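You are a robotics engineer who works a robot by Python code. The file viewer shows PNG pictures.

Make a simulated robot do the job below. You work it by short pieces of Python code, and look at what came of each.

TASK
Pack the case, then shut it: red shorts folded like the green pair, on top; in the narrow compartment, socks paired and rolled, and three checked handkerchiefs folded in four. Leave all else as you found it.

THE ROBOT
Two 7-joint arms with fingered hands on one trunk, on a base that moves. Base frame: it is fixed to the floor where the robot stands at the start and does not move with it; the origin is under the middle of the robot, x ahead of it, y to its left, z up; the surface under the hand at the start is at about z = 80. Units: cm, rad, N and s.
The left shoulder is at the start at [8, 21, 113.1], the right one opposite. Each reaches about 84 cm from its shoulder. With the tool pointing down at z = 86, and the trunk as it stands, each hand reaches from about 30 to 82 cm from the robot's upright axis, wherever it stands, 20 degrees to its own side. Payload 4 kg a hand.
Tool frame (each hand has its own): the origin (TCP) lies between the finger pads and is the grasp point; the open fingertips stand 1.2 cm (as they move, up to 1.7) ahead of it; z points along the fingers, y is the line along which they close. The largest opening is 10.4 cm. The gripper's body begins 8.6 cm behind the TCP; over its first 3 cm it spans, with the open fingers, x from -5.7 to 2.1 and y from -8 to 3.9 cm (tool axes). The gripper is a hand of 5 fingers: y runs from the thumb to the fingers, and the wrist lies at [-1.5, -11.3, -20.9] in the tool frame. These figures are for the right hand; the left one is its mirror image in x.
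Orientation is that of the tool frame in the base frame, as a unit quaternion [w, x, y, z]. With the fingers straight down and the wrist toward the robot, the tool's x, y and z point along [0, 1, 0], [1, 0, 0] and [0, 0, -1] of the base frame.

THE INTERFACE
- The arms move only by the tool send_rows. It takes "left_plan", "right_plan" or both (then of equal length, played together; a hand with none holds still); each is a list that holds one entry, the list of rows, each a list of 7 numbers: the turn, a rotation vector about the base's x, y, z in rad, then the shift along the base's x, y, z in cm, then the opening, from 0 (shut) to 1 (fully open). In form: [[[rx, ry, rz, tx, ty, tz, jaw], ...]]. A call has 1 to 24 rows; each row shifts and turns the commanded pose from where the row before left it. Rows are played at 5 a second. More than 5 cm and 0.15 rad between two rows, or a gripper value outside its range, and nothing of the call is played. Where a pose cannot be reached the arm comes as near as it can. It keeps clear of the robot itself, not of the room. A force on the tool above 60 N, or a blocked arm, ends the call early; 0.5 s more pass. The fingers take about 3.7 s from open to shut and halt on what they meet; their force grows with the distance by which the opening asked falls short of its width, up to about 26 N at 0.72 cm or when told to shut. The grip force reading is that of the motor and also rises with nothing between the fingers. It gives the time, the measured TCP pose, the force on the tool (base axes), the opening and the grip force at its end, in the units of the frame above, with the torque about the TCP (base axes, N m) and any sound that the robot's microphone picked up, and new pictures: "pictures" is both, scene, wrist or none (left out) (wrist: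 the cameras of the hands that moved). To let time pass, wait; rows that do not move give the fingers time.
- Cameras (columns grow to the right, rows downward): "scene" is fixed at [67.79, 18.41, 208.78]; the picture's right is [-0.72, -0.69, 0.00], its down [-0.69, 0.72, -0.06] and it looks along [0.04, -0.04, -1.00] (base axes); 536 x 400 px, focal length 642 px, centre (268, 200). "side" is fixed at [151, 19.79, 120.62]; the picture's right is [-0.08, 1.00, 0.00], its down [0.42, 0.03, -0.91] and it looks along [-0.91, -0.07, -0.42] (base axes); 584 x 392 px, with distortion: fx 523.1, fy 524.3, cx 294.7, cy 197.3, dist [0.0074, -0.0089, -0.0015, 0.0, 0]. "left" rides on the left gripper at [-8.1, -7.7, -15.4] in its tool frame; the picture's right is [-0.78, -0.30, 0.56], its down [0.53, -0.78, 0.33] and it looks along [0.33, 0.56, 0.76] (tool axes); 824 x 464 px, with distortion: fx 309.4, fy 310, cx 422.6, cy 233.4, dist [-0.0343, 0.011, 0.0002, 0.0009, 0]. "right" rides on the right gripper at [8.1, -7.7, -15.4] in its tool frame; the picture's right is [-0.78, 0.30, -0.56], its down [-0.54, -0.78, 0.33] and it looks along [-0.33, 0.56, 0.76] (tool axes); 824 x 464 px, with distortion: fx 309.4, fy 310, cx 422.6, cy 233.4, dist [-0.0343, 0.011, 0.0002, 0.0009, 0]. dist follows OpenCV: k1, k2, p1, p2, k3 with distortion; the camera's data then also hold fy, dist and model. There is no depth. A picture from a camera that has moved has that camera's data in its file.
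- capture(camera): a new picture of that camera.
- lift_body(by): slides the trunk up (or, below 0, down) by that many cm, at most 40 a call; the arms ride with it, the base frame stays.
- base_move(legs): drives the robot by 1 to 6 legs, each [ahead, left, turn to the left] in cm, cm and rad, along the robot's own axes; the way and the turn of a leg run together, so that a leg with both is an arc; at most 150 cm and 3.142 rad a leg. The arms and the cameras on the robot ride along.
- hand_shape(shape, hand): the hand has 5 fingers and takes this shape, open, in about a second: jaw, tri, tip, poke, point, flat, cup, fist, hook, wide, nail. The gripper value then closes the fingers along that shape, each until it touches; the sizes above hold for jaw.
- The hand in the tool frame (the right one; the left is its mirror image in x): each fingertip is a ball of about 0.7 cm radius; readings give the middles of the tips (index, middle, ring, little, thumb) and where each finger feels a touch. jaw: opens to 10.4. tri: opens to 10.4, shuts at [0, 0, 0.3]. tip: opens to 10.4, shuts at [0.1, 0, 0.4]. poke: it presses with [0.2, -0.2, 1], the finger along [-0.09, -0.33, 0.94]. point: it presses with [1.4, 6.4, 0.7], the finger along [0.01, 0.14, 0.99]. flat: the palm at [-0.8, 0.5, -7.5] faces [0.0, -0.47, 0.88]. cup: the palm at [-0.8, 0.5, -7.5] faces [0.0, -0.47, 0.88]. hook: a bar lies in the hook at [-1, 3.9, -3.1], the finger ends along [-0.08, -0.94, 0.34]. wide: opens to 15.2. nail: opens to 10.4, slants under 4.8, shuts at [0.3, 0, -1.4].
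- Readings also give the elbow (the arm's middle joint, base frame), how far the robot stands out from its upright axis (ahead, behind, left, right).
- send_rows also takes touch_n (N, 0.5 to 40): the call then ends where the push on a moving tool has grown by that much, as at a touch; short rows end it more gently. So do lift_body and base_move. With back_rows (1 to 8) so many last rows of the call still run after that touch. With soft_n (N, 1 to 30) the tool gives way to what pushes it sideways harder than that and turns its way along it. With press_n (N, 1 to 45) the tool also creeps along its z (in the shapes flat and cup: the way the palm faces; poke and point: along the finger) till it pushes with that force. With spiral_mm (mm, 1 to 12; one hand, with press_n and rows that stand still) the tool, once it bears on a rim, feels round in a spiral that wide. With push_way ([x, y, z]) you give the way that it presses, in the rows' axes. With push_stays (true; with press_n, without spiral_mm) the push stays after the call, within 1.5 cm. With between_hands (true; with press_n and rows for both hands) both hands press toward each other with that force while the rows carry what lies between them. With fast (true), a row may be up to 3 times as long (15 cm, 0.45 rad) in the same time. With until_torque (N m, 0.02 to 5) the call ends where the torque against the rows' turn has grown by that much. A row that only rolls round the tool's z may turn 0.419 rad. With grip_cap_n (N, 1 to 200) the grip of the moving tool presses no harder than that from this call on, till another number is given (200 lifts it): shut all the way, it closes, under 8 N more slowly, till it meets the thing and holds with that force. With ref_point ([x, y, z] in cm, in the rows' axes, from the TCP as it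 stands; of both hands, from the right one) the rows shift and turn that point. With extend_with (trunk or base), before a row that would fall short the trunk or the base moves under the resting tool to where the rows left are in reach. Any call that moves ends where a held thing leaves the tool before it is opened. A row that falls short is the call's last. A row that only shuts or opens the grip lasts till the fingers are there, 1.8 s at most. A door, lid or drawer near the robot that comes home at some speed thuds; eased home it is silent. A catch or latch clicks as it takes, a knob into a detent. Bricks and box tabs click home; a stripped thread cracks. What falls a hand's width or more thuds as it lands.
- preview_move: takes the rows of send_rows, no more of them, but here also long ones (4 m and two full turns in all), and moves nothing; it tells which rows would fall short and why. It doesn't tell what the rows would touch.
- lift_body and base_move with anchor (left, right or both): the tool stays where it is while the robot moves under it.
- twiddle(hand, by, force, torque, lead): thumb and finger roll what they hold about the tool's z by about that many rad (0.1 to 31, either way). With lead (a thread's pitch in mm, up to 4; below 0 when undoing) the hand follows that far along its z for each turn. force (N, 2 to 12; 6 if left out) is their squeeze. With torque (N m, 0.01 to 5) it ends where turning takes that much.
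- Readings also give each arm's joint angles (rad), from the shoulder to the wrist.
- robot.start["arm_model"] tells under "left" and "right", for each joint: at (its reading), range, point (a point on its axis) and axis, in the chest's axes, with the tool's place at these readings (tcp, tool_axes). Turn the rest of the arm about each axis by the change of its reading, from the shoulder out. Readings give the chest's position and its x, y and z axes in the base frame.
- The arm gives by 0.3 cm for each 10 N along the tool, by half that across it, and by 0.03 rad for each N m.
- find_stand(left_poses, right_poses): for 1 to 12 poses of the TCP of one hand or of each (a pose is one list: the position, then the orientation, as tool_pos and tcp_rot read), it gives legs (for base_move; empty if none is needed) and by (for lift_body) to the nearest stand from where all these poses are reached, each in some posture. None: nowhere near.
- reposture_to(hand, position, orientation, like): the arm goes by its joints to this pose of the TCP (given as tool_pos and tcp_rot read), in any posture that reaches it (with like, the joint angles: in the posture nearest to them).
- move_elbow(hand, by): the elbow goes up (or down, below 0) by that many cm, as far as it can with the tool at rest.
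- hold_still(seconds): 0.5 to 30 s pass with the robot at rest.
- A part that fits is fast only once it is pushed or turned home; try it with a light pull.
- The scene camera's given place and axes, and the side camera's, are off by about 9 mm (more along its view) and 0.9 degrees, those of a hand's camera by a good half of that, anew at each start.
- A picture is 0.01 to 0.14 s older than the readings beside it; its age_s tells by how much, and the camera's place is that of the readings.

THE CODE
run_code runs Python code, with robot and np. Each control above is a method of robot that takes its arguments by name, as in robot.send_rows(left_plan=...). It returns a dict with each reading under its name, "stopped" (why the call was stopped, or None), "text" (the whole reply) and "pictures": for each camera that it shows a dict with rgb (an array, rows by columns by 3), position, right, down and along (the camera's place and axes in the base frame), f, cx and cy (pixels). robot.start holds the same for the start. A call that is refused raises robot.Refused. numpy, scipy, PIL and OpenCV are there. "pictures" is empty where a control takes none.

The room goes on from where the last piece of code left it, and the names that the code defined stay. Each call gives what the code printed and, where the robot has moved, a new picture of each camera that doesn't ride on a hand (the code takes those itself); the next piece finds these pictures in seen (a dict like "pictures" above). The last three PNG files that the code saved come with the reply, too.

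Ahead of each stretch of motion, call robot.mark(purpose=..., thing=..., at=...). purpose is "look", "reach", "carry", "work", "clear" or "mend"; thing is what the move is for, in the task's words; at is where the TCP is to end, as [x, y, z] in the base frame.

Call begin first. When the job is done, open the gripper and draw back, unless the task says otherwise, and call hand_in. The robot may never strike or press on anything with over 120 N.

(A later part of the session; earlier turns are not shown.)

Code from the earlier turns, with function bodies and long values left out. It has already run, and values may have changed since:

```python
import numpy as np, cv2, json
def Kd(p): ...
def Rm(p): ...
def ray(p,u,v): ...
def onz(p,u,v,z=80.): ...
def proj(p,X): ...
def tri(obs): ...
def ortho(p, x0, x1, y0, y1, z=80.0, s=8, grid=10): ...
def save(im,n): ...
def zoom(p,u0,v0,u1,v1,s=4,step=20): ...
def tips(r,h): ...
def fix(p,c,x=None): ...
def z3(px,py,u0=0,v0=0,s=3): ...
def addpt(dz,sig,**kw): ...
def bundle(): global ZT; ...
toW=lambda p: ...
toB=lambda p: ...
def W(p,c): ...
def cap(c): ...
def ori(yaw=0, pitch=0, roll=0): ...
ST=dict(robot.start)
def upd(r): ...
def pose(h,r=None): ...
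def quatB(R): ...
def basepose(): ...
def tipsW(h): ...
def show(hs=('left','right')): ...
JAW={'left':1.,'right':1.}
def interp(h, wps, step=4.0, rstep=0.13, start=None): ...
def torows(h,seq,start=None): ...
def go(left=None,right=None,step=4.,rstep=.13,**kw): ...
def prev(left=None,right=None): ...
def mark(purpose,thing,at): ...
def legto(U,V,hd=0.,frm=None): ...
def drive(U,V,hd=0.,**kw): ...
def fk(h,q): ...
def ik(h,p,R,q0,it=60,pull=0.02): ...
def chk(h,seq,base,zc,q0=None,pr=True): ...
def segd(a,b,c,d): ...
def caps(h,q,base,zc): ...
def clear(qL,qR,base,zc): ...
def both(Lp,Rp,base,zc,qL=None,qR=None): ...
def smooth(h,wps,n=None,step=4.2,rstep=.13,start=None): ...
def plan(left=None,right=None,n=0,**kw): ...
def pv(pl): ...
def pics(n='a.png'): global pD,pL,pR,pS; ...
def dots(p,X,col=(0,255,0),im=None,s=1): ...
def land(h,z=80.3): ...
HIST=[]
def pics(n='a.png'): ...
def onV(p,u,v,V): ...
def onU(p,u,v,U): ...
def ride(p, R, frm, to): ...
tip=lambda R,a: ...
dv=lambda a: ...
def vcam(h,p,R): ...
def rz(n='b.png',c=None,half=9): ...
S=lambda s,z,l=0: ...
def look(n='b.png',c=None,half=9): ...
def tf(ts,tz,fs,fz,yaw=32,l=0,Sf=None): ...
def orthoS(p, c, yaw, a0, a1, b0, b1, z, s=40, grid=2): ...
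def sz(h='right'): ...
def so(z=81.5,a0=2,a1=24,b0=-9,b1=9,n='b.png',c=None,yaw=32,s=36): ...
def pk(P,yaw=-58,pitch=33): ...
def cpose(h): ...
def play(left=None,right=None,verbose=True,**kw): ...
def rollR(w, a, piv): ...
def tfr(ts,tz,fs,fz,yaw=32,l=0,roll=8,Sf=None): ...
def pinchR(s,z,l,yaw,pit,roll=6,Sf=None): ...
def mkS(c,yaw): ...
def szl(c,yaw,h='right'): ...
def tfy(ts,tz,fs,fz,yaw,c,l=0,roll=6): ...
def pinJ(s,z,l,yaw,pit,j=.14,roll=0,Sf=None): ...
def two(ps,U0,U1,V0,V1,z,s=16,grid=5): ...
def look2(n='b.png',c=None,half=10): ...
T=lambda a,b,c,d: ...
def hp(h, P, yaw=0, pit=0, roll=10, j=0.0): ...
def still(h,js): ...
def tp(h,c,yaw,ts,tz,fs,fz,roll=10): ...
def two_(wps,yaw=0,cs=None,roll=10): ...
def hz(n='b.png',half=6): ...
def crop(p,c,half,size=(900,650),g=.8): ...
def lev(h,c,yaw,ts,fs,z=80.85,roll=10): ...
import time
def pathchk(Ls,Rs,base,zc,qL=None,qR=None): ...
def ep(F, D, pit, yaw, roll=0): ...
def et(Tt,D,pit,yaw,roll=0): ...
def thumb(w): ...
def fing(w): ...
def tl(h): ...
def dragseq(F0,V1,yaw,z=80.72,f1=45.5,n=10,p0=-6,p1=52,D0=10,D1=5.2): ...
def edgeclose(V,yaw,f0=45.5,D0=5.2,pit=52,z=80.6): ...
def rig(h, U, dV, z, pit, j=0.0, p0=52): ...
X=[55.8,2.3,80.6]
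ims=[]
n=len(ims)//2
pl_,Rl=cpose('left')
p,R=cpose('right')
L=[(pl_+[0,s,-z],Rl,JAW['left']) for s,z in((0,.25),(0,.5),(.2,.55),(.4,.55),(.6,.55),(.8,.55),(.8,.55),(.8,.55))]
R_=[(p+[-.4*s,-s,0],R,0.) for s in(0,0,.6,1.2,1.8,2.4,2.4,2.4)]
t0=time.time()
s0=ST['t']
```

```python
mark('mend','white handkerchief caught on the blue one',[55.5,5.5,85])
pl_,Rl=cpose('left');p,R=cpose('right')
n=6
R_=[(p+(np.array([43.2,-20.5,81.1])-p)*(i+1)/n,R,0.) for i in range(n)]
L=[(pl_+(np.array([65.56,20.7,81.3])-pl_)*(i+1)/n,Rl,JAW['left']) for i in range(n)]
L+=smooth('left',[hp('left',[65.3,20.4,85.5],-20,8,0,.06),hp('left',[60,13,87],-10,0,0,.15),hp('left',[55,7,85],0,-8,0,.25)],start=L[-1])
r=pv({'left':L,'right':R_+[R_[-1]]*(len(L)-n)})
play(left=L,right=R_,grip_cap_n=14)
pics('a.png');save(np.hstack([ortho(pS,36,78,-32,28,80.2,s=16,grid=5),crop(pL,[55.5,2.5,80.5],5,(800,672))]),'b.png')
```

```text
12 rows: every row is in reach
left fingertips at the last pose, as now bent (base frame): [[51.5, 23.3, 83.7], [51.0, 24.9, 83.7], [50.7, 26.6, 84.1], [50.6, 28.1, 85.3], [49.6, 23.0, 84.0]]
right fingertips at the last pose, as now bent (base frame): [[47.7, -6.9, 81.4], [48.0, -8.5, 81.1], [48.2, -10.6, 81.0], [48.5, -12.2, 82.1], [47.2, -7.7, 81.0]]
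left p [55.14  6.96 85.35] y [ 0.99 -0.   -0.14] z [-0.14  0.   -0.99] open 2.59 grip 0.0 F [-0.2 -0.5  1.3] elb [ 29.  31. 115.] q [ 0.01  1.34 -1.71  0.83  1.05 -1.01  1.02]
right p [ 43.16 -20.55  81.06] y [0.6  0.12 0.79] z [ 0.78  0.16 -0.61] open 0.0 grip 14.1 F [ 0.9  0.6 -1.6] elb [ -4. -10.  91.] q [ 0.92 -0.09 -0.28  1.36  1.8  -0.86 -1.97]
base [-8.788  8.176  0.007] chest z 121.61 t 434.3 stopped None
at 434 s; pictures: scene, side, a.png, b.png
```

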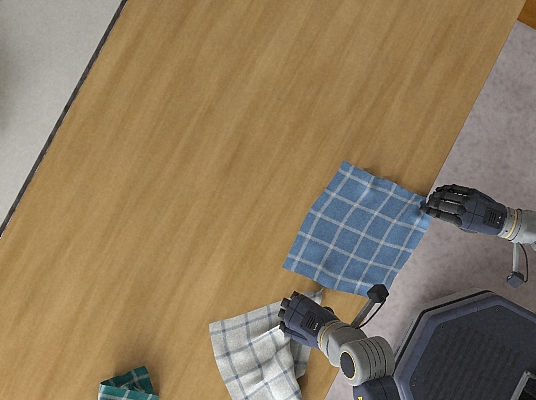

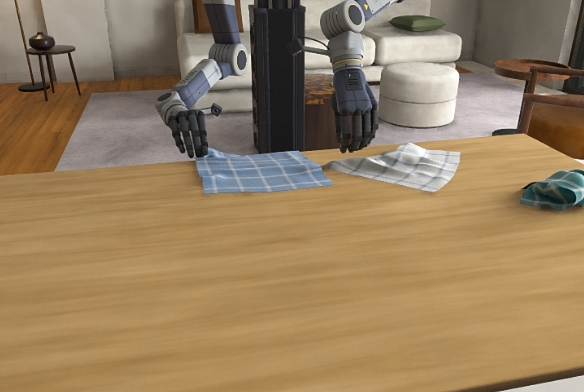

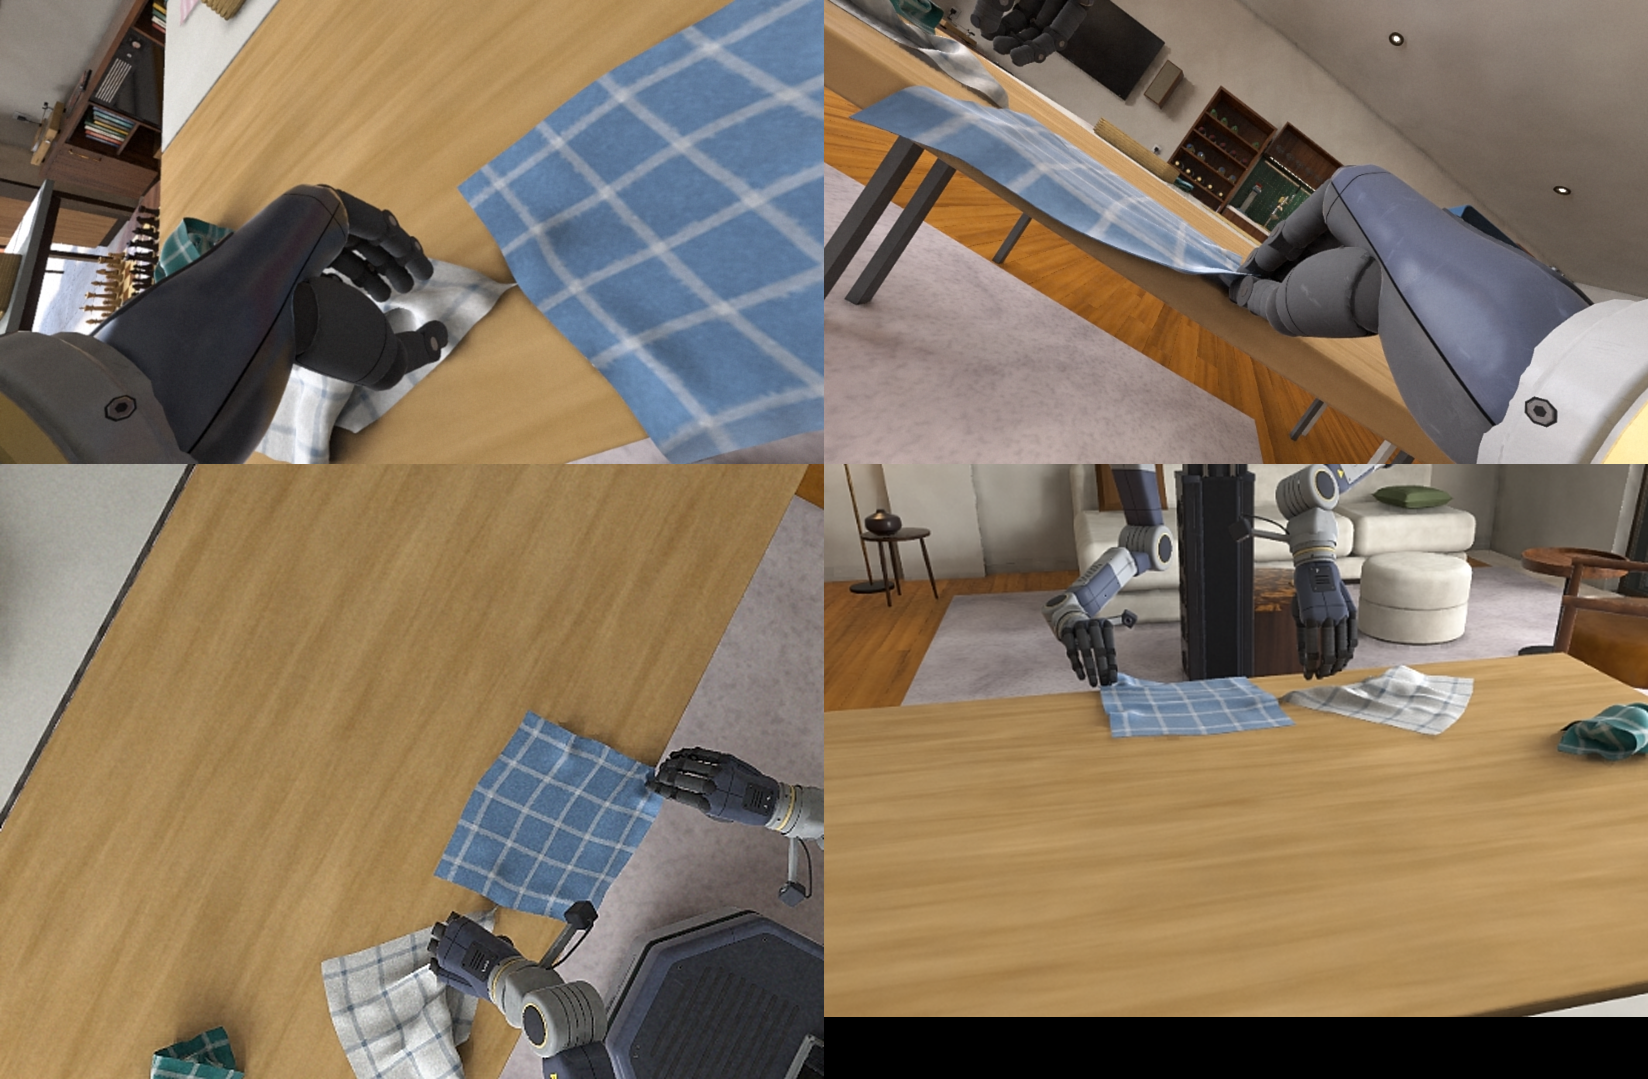

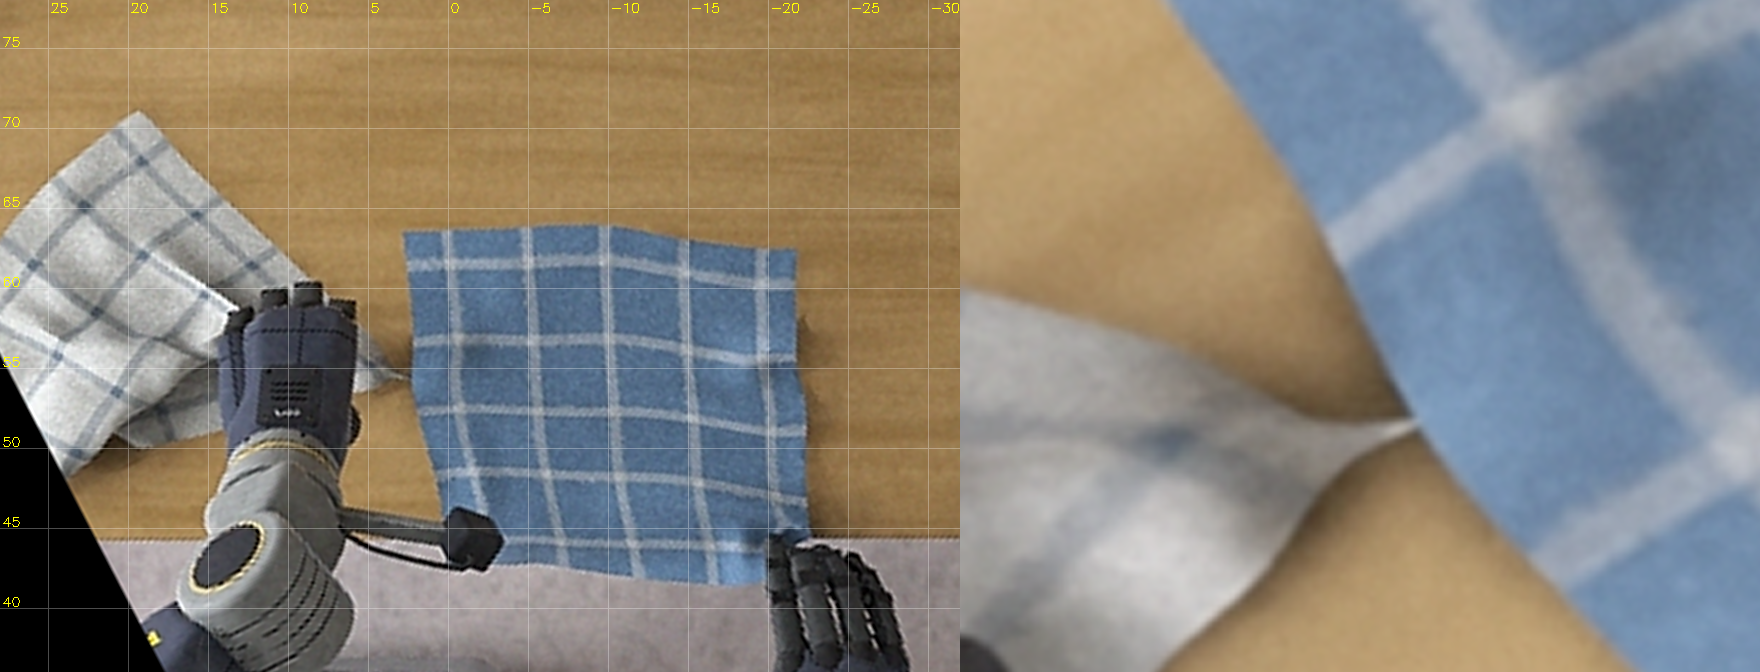

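```python
X=tri([(pL,517,285),(pS,*(proj(pS,[54.4,2.4,80.2])[0]))]);print(X)
J=X[0]
def lp(dU,dV,z): return ep([J[0]+dU,J[1]+.6+.25+dV,z],4.05,-10,0)
pl=plan(left=[lp(0,.3,83),lp(0,0,81.3)],step=2.5)
L=pl['left']+[lp(0,0,80.7),lp(0,0,80.25)]
play(left=L);print(tipsW('left').round(2))
p,R=pose('right')
L=[lp(a,b,80.25) for a,b in((0,0),(0,0),(0,0),(0,0),(.4,0),(-.4,.2),(.4,.4),(-.4,.6),(0,1),(0,1.5),(0,2),(0,2),(0,2))]
R_=[(p+[-.2*s,-s,0],R,0.) for s in(1,2,3,4,4.5,4.5,4.5,4.5,4.5,4.5,4.5,4.5,4.5)]
play(left=L,right=R_)
pics('a.png');save(np.hstack([ortho(pS,36,78,-32,28,80.2,s=16,grid=5),crop(pL,[54.4,2.5,80.5],5,(800,672))]),'b.png')
```

```text
(array([54.32564645,  2.49295955, 79.93512958]), [array([ 0.8, -1.1]), array([-0. ,  0.5])])
| left_touch: [[-0.98, 1.9, 1.08], -, -, -, -]
left p [52.51  3.27 81.44] y [ 0.99  0.01 -0.16] z [-0.16 -0.01 -0.99] open 2.69 grip 0.1 F [-0.8  0.5 10.1] elb [ 28.  28. 112.] q [-0.1   1.26 -1.7   0.77  1.   -1.    1.1 ]
base [-8.788  8.176  0.007] chest z 121.62 t 435.8 stopped None
[[54.27  2.72 80.93]
 [54.27  4.45 80.78]
 [54.43  6.02 81.15]
 [54.88  7.49 82.25]
 [50.36  3.28 81.52]]
| left_mean force: [1.15, -7.01, 11.07] | right_mean force: [1.34, 6.34, -1.15]
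left p [52.34  4.72 81.56] y [ 0.99 -0.   -0.16] z [-0.16 -0.01 -0.99] open 2.64 grip 0.0 F [-1.  -6.8 10.6] elb [ 28.  30. 113.] q [-0.04  1.27 -1.73  0.83  1.01 -0.98  1.1 ]
right p [ 42.27 -24.95  81.03] y [0.6  0.13 0.79] z [ 0.78  0.16 -0.61] open 0.0 grip 13.9 F [ 3.1  5.5 -1.2] elb [ -2. -11.  91.] q [ 0.96 -0.02 -0.21  1.29  1.76 -0.98 -1.92]
base [-8.788  8.176  0.007] chest z 121.66 t 438.9 stopped None
at 440 s; pictures: scene, side, a.png, b.png
```

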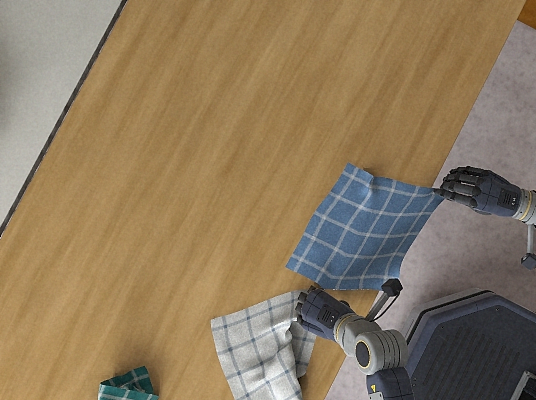

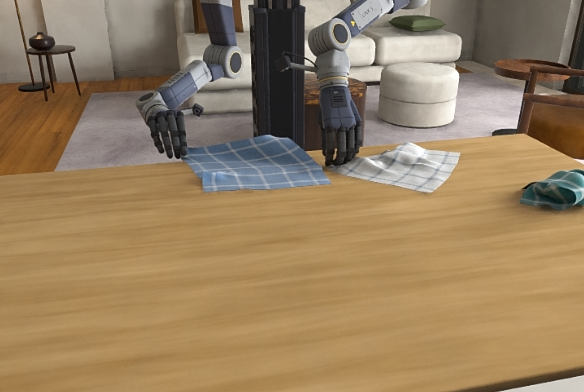

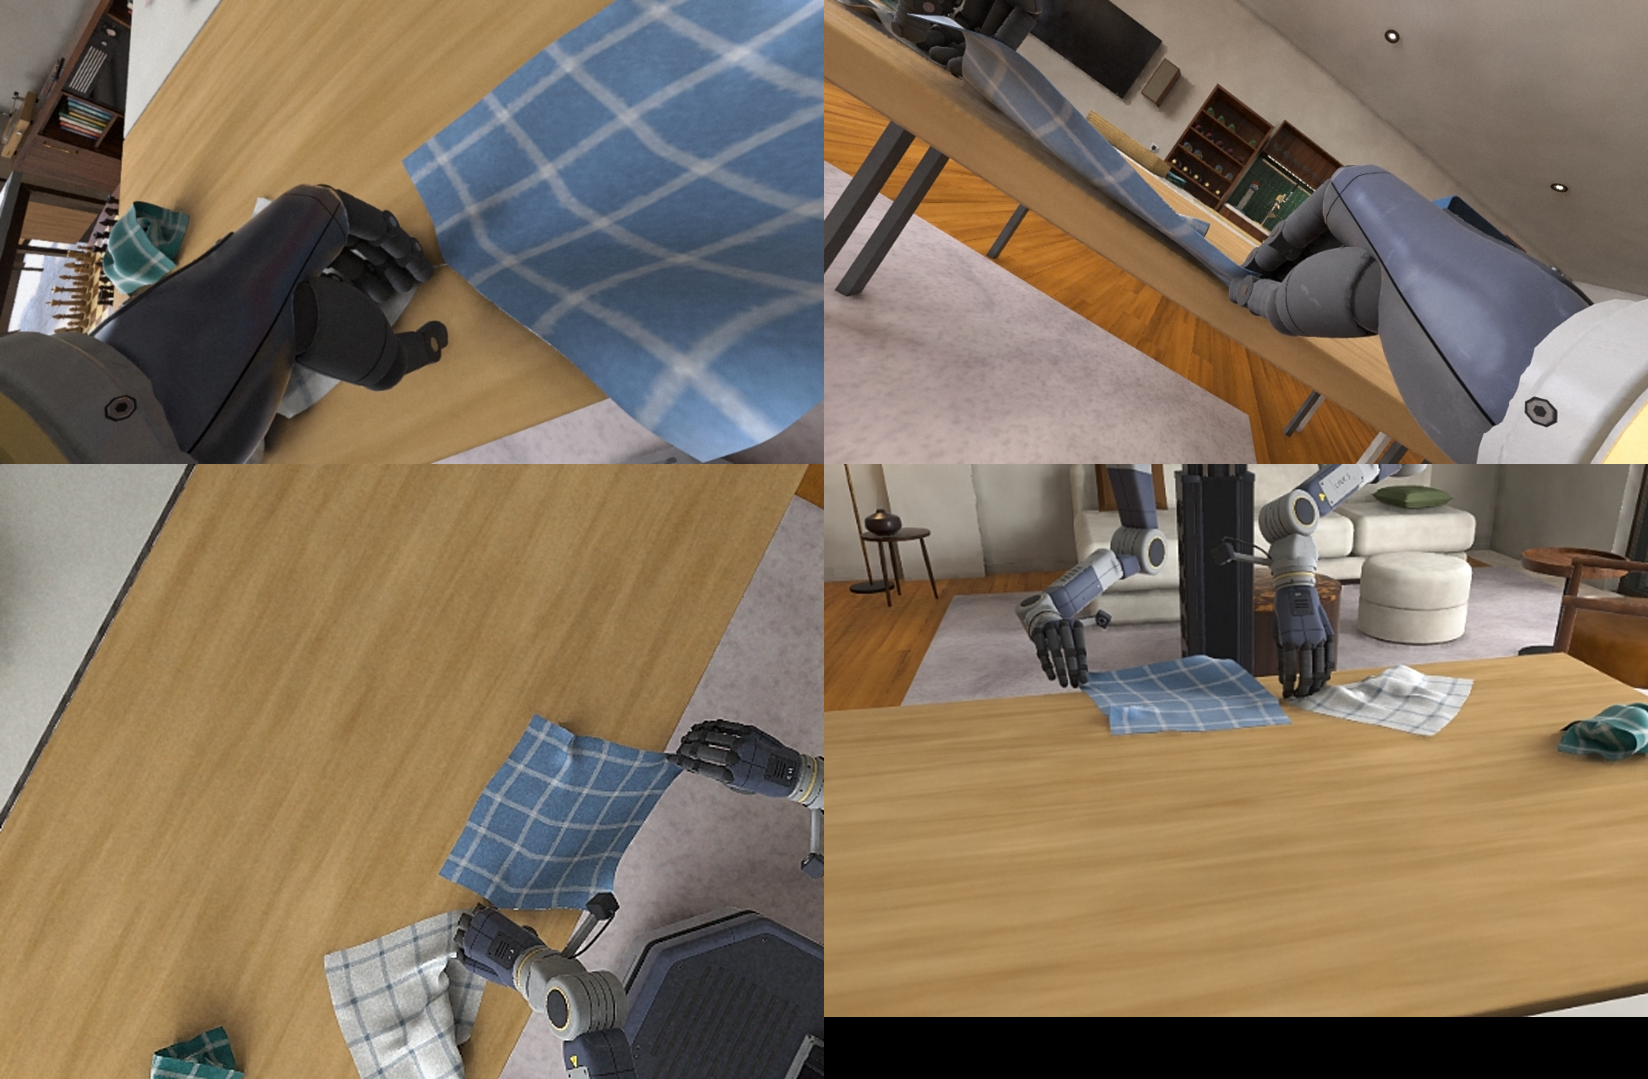

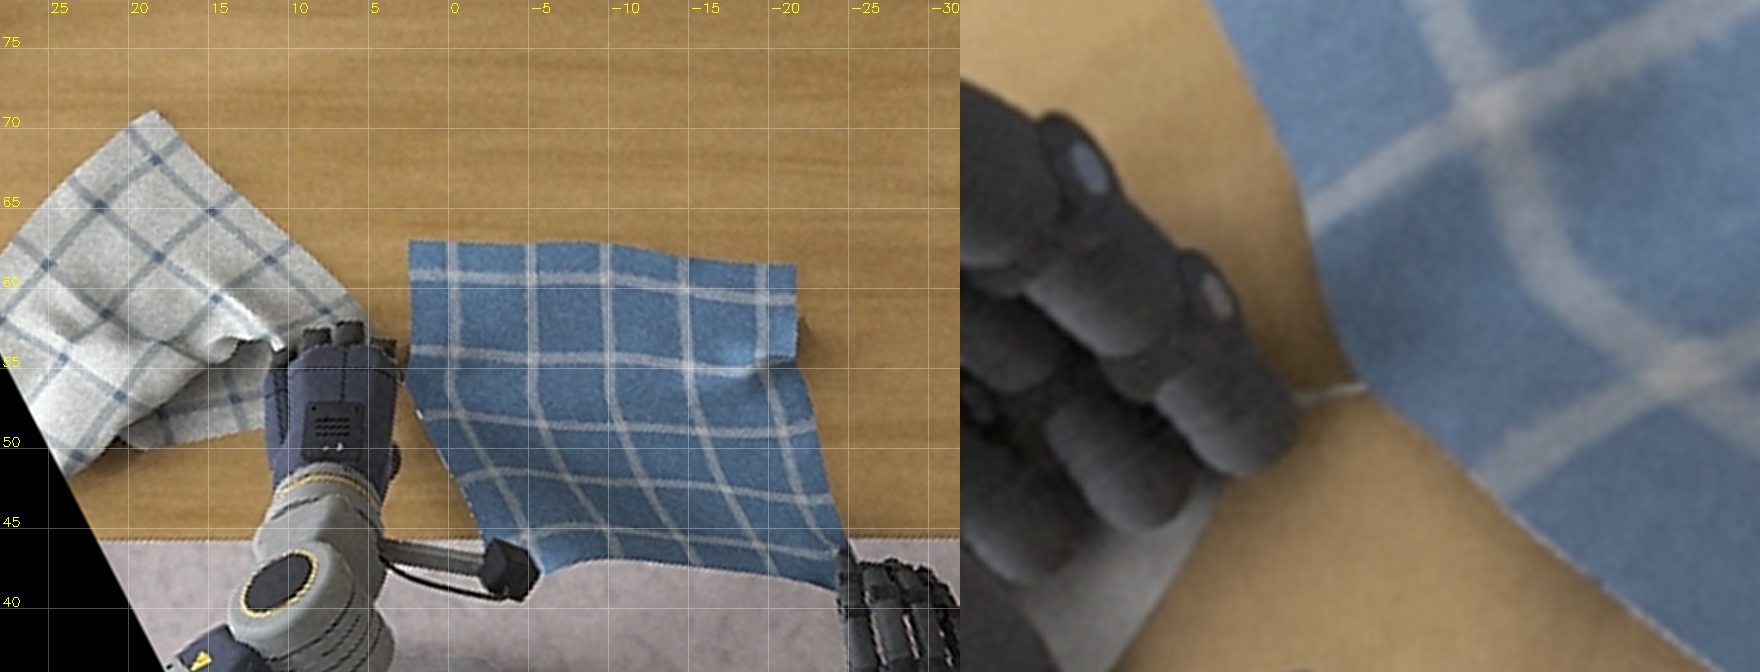

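```python
mark('mend','white handkerchief caught on the blue one',[55,7,81.3])
p,R=cpose('right');n=4
R_=[(p+(np.array([43.2,-20.3,81.1])-p)*(i+1)/n,R,0.) for i in range(n)]
L=[lp(0,1.8,80.3),lp(0,1.6,80.5),lp(0,1.5,81.2),lp(.3,1.6,82.8)]
L+=smooth('left',[hp('left',[54.5,6,84],0,-3,4,.45),hp('left',[55,6.8,83],0,0,4,.62)],n=8,start=L[-1])
play(left=L,right=R_)
pics('a.png');save(np.hstack([ortho(pS,44,68,-6,22,80.2,s=28,grid=2),crop(pL,[55,6,80.5],7,(800,672))]),'b.png');print(tipsW('left').round(1))
```

```text
left p [54.95  6.84 83.37] y [1. 0. 0.] z [ 0.   -0.07 -1.  ] open 6.22 grip 0.1 F [0.2 0.9 0.1] elb [ 28.  34. 113.] q [ 0.09  1.29 -1.78  0.99  0.82 -0.88  1.28]
right p [ 43.24 -20.33  81.12] y [0.6  0.12 0.79] z [ 0.78  0.16 -0.61] open 0.0 grip 14.3 F [-1.3 -0.5 -1.3] elb [ -4. -10.  91.] q [ 0.9  -0.09 -0.27  1.36  1.81 -0.85 -1.97]
base [-8.788  8.176  0.007] chest z 121.55 t 443.8 stopped None
[[58.9  6.2 83.1]
 [58.9  8.1 82.9]
 [58.8  9.6 83.2]
 [59.1 11.2 84.3]
 [50.9  6.9 83.1]]
at 444 s; pictures: scene, side, a.png, b.png
```

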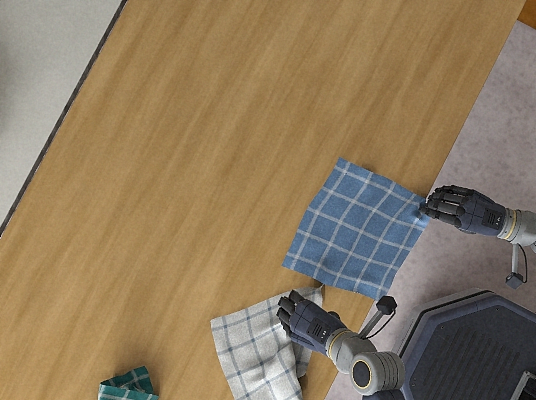

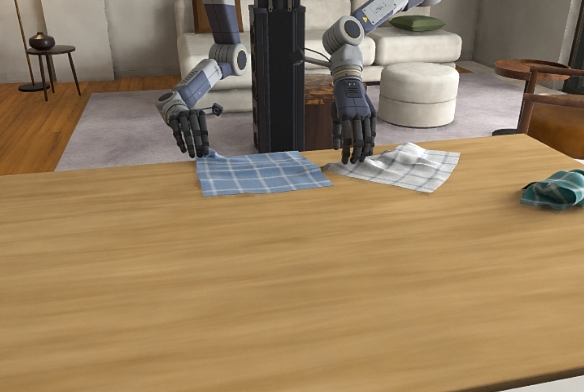

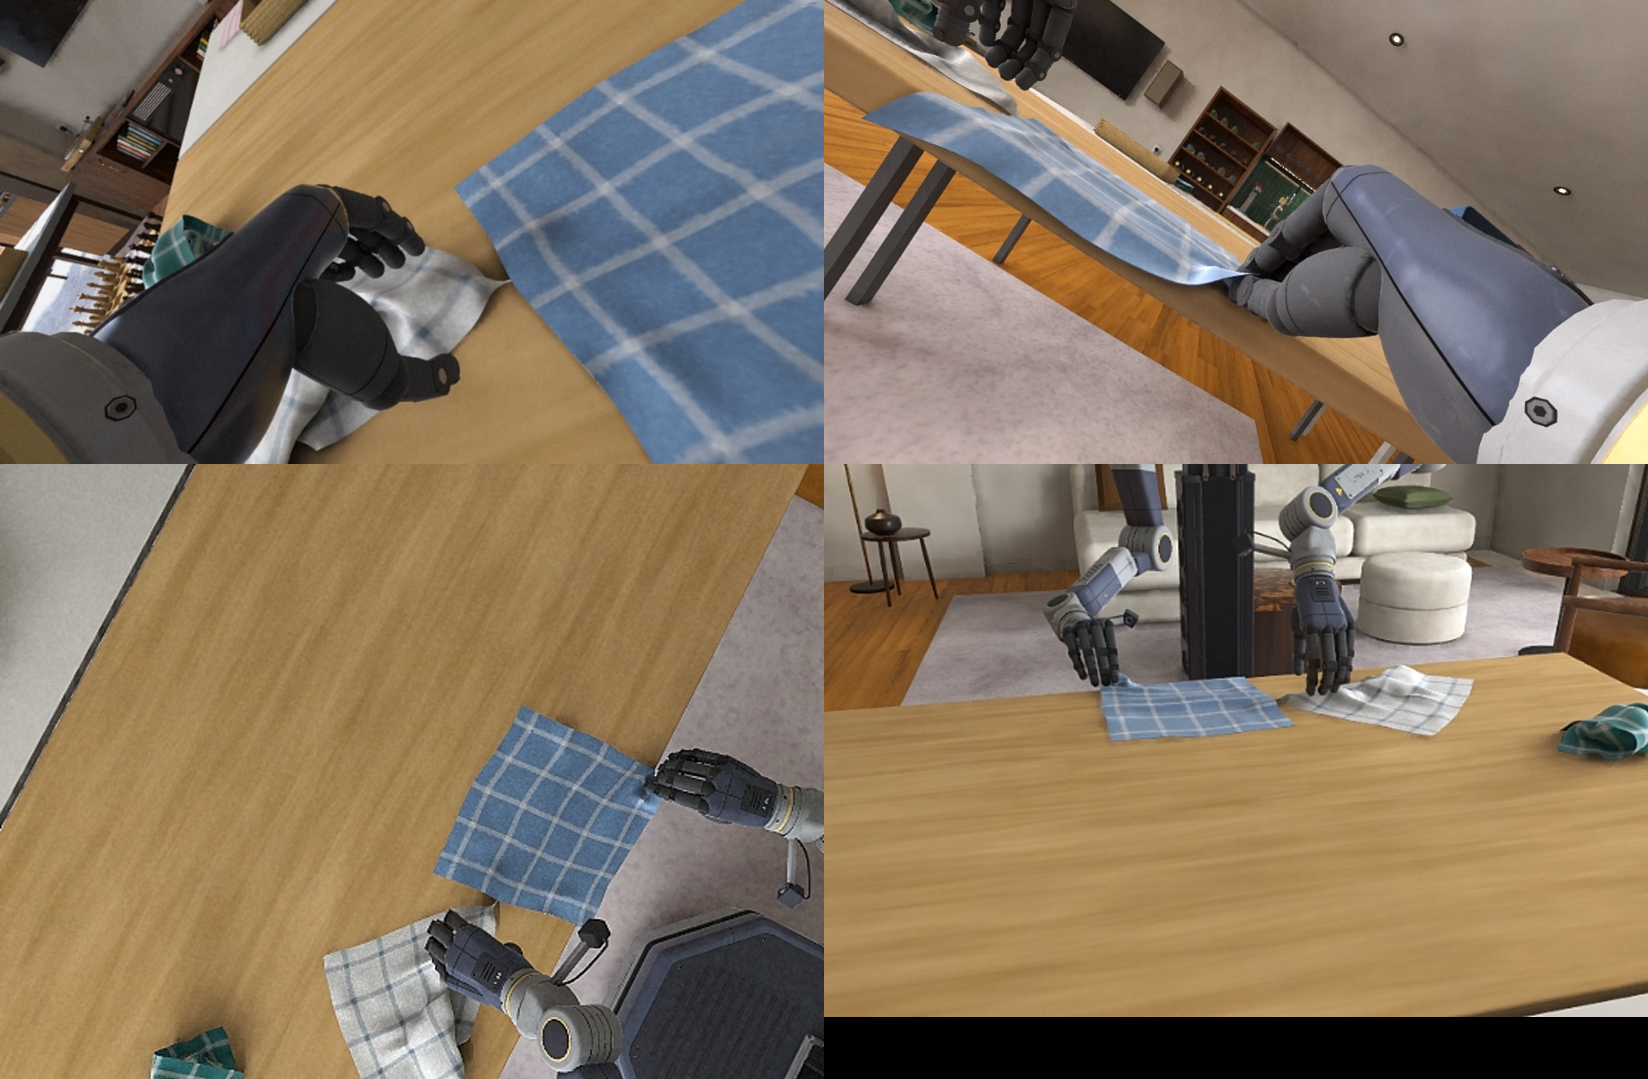

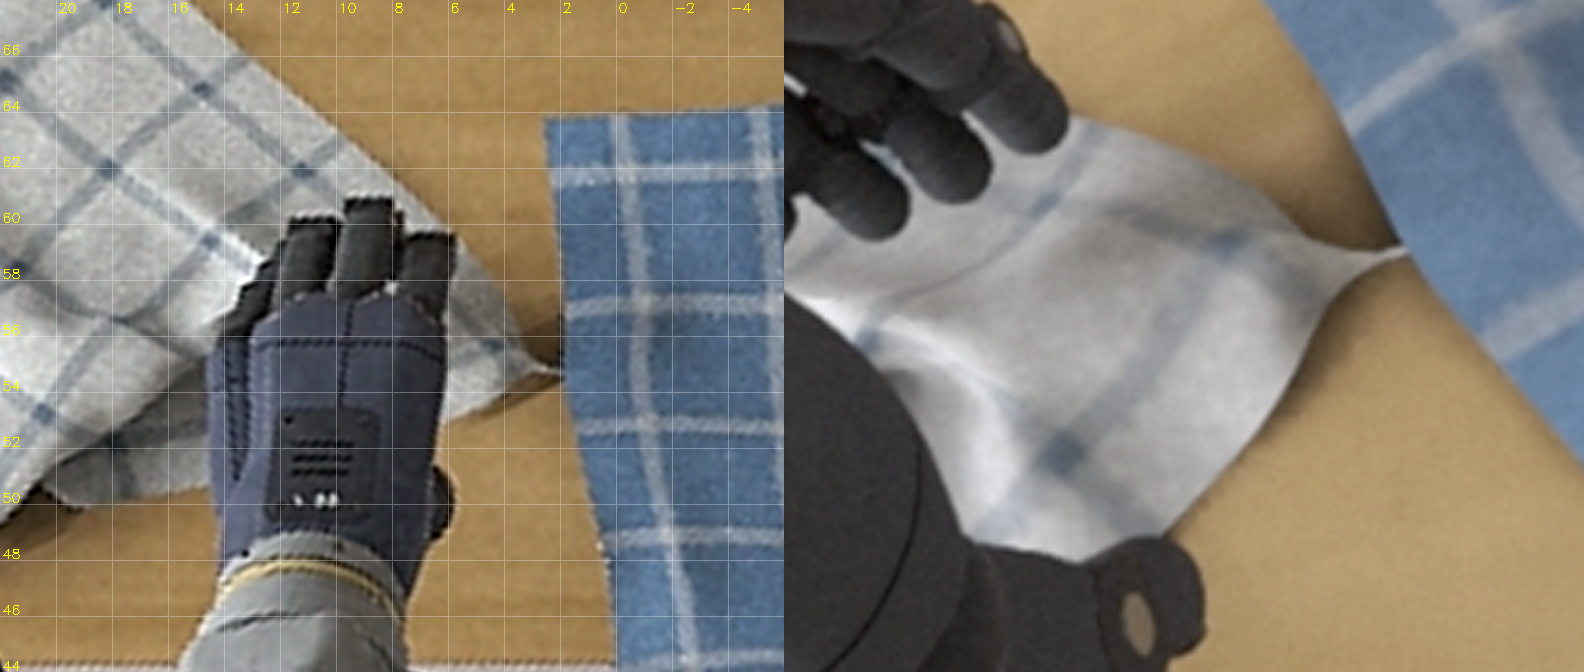

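```python
c=[55.7,5.7]
def lpin(D,z): return hp('left',[c[0],c[1],z],0,0,2,max(0,(D-1.45)/10.4))
L=[lpin(7.6,82),lpin(7.6,81.1),lpin(7.5,80.8)]+[lpin(D,80.8) for D in np.linspace(7,1.45,11)]+[lpin(1.45,80.85),lpin(1.45,81),lpin(1.45,81.8),lpin(1.45,82.3)]
play(left=L,grip_cap_n=200)
pics('a.png');save(np.hstack([ortho(pS,44,68,-6,22,80.2,s=28,grid=2),crop(pL,[55,5,82],7,(800,672))]),'b.png');print(tipsW('left').round(1))
```

```text
left p [55.71  5.74 82.56] y [1. 0. 0.] z [ 0.   -0.03 -1.  ] open 0.94 grip 25.9 F [-1.1  1.2  0.1] elb [ 28.  32. 113.] q [ 0.01  1.27 -1.76  0.88  0.82 -0.89  1.24]
base [-8.788  8.176  0.007] chest z 121.56 t 448.6 stopped None
[[57.   5.2 82.2]
 [57.   6.8 82.3]
 [56.5  8.6 82.4]
 [56.8 10.1 83.7]
 [55.8  5.7 82.6]]
at 449 s; pictures: scene, side, a.png, b.png
```

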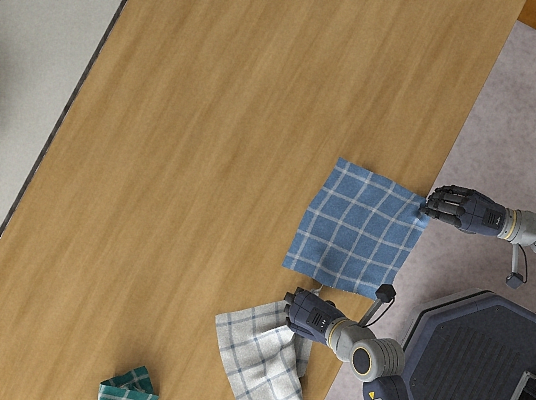

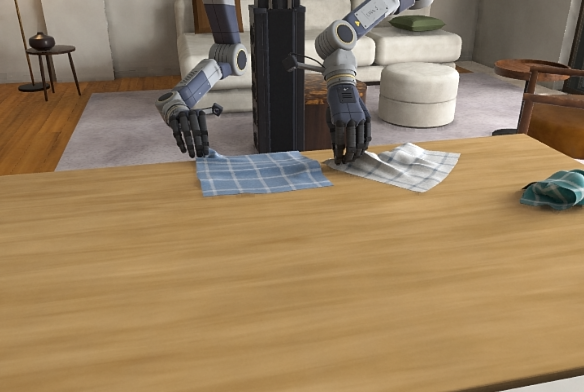

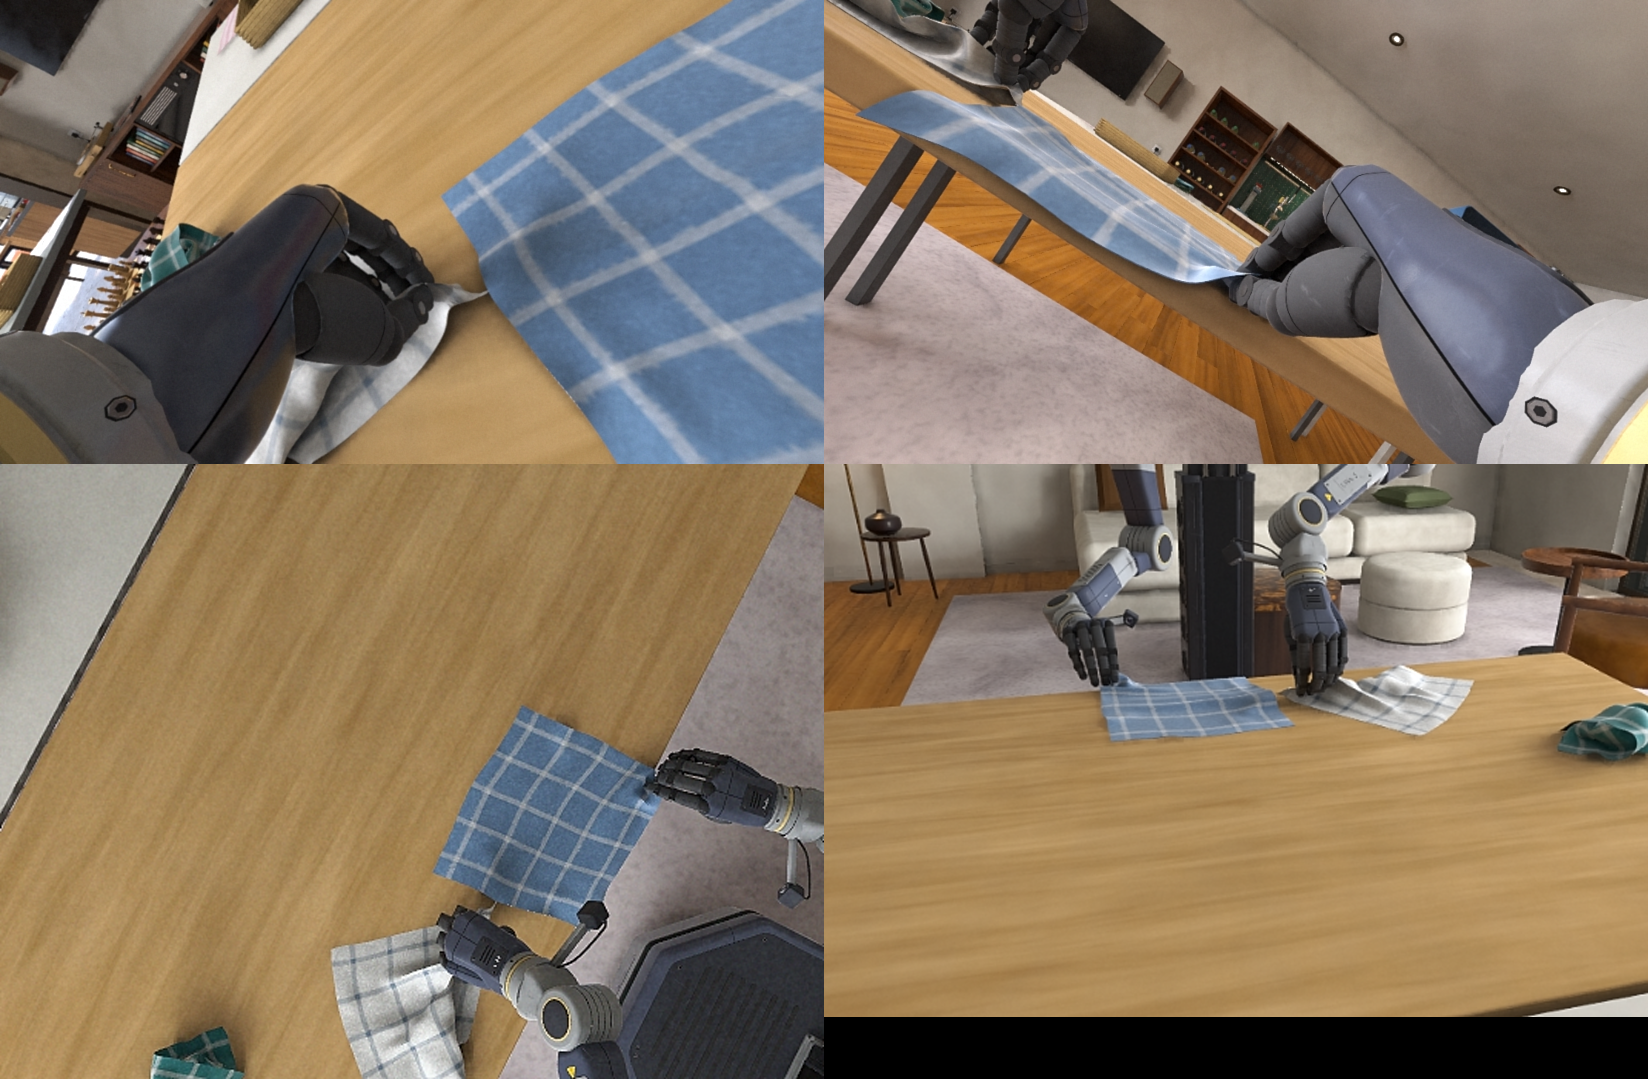

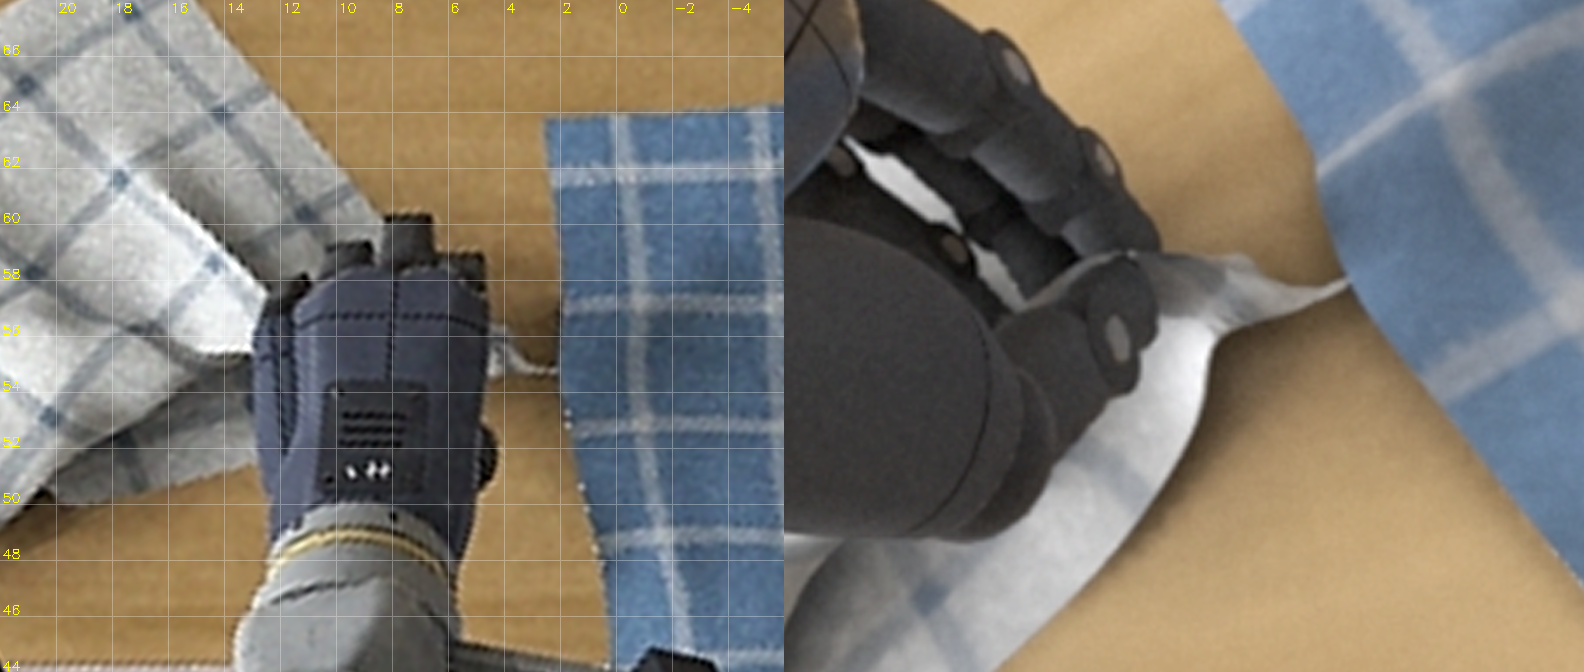

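```python
d=np.array([.43,.9,0]);pL0,RL0=pose('left');pR0,RR0=pose('right')
def apart(s): return (pL0+d*s*.45,RL0,0.),(pR0-d*s*.55+[0,0,.3*min(s,3)/3],RR0,0.)
mark('mend','white handkerchief caught on the blue one',pL0+d*6)
def step(ss):
    w=[apart(s) for s in ss];r=play(left=[a for a,b in w],right=[b for a,b in w],grip_cap_n=200,verbose=False)
    F=np.array(ST['right_wrist_force']);G=np.array(ST['left_wrist_force']);print(ss[-1],F,G,ST['left_opening'],ST['right_opening'],r['stopped']);return np.linalg.norm(F[:2]),r
f,r=step([1.5,3,4.5,6,7.3,8.5,9.5]);s=9.5
while not r['stopped'] and 5<f<27 and s<15:
    f0=f;f,r=step([s+.6,s+1.2]);s+=1.2
    if f<f0+.7: break
pics('a.png');save(np.hstack([ortho(pS,36,78,-32,28,80.2,s=16,grid=5),crop(pL,pose('left')[0]-d*4,7,(800,672))]),'b.png')
```

```text
9.5 [ 1.1 11.6 -2. ] [ -2.4 -11.3   1.5] 0.72 0.0 None
10.7 [ 2.1 14.8 -2.1] [ -3.8 -13.    0. ] 0.43 0.0 None
11.899999999999999 [ 3.2 19.7 -1.6] [ -5.5 -17.4   0.3] 0.43 0.0 None
13.099999999999998 [ 3.5 22.9  0.2] [ -4.6 -21.8  -0.6] 0.41 0.0 None
14.299999999999997 [ 2.8 24.8 -0.8] [ -4.  -25.2   0.4] 0.38 0.0 None
15.499999999999996 [ 5.2 28.5 -0.3] [ -5.9 -27.    0.3] 0.34 0.0 None
at 458 s; pictures: scene, side, a.png, b.png
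```

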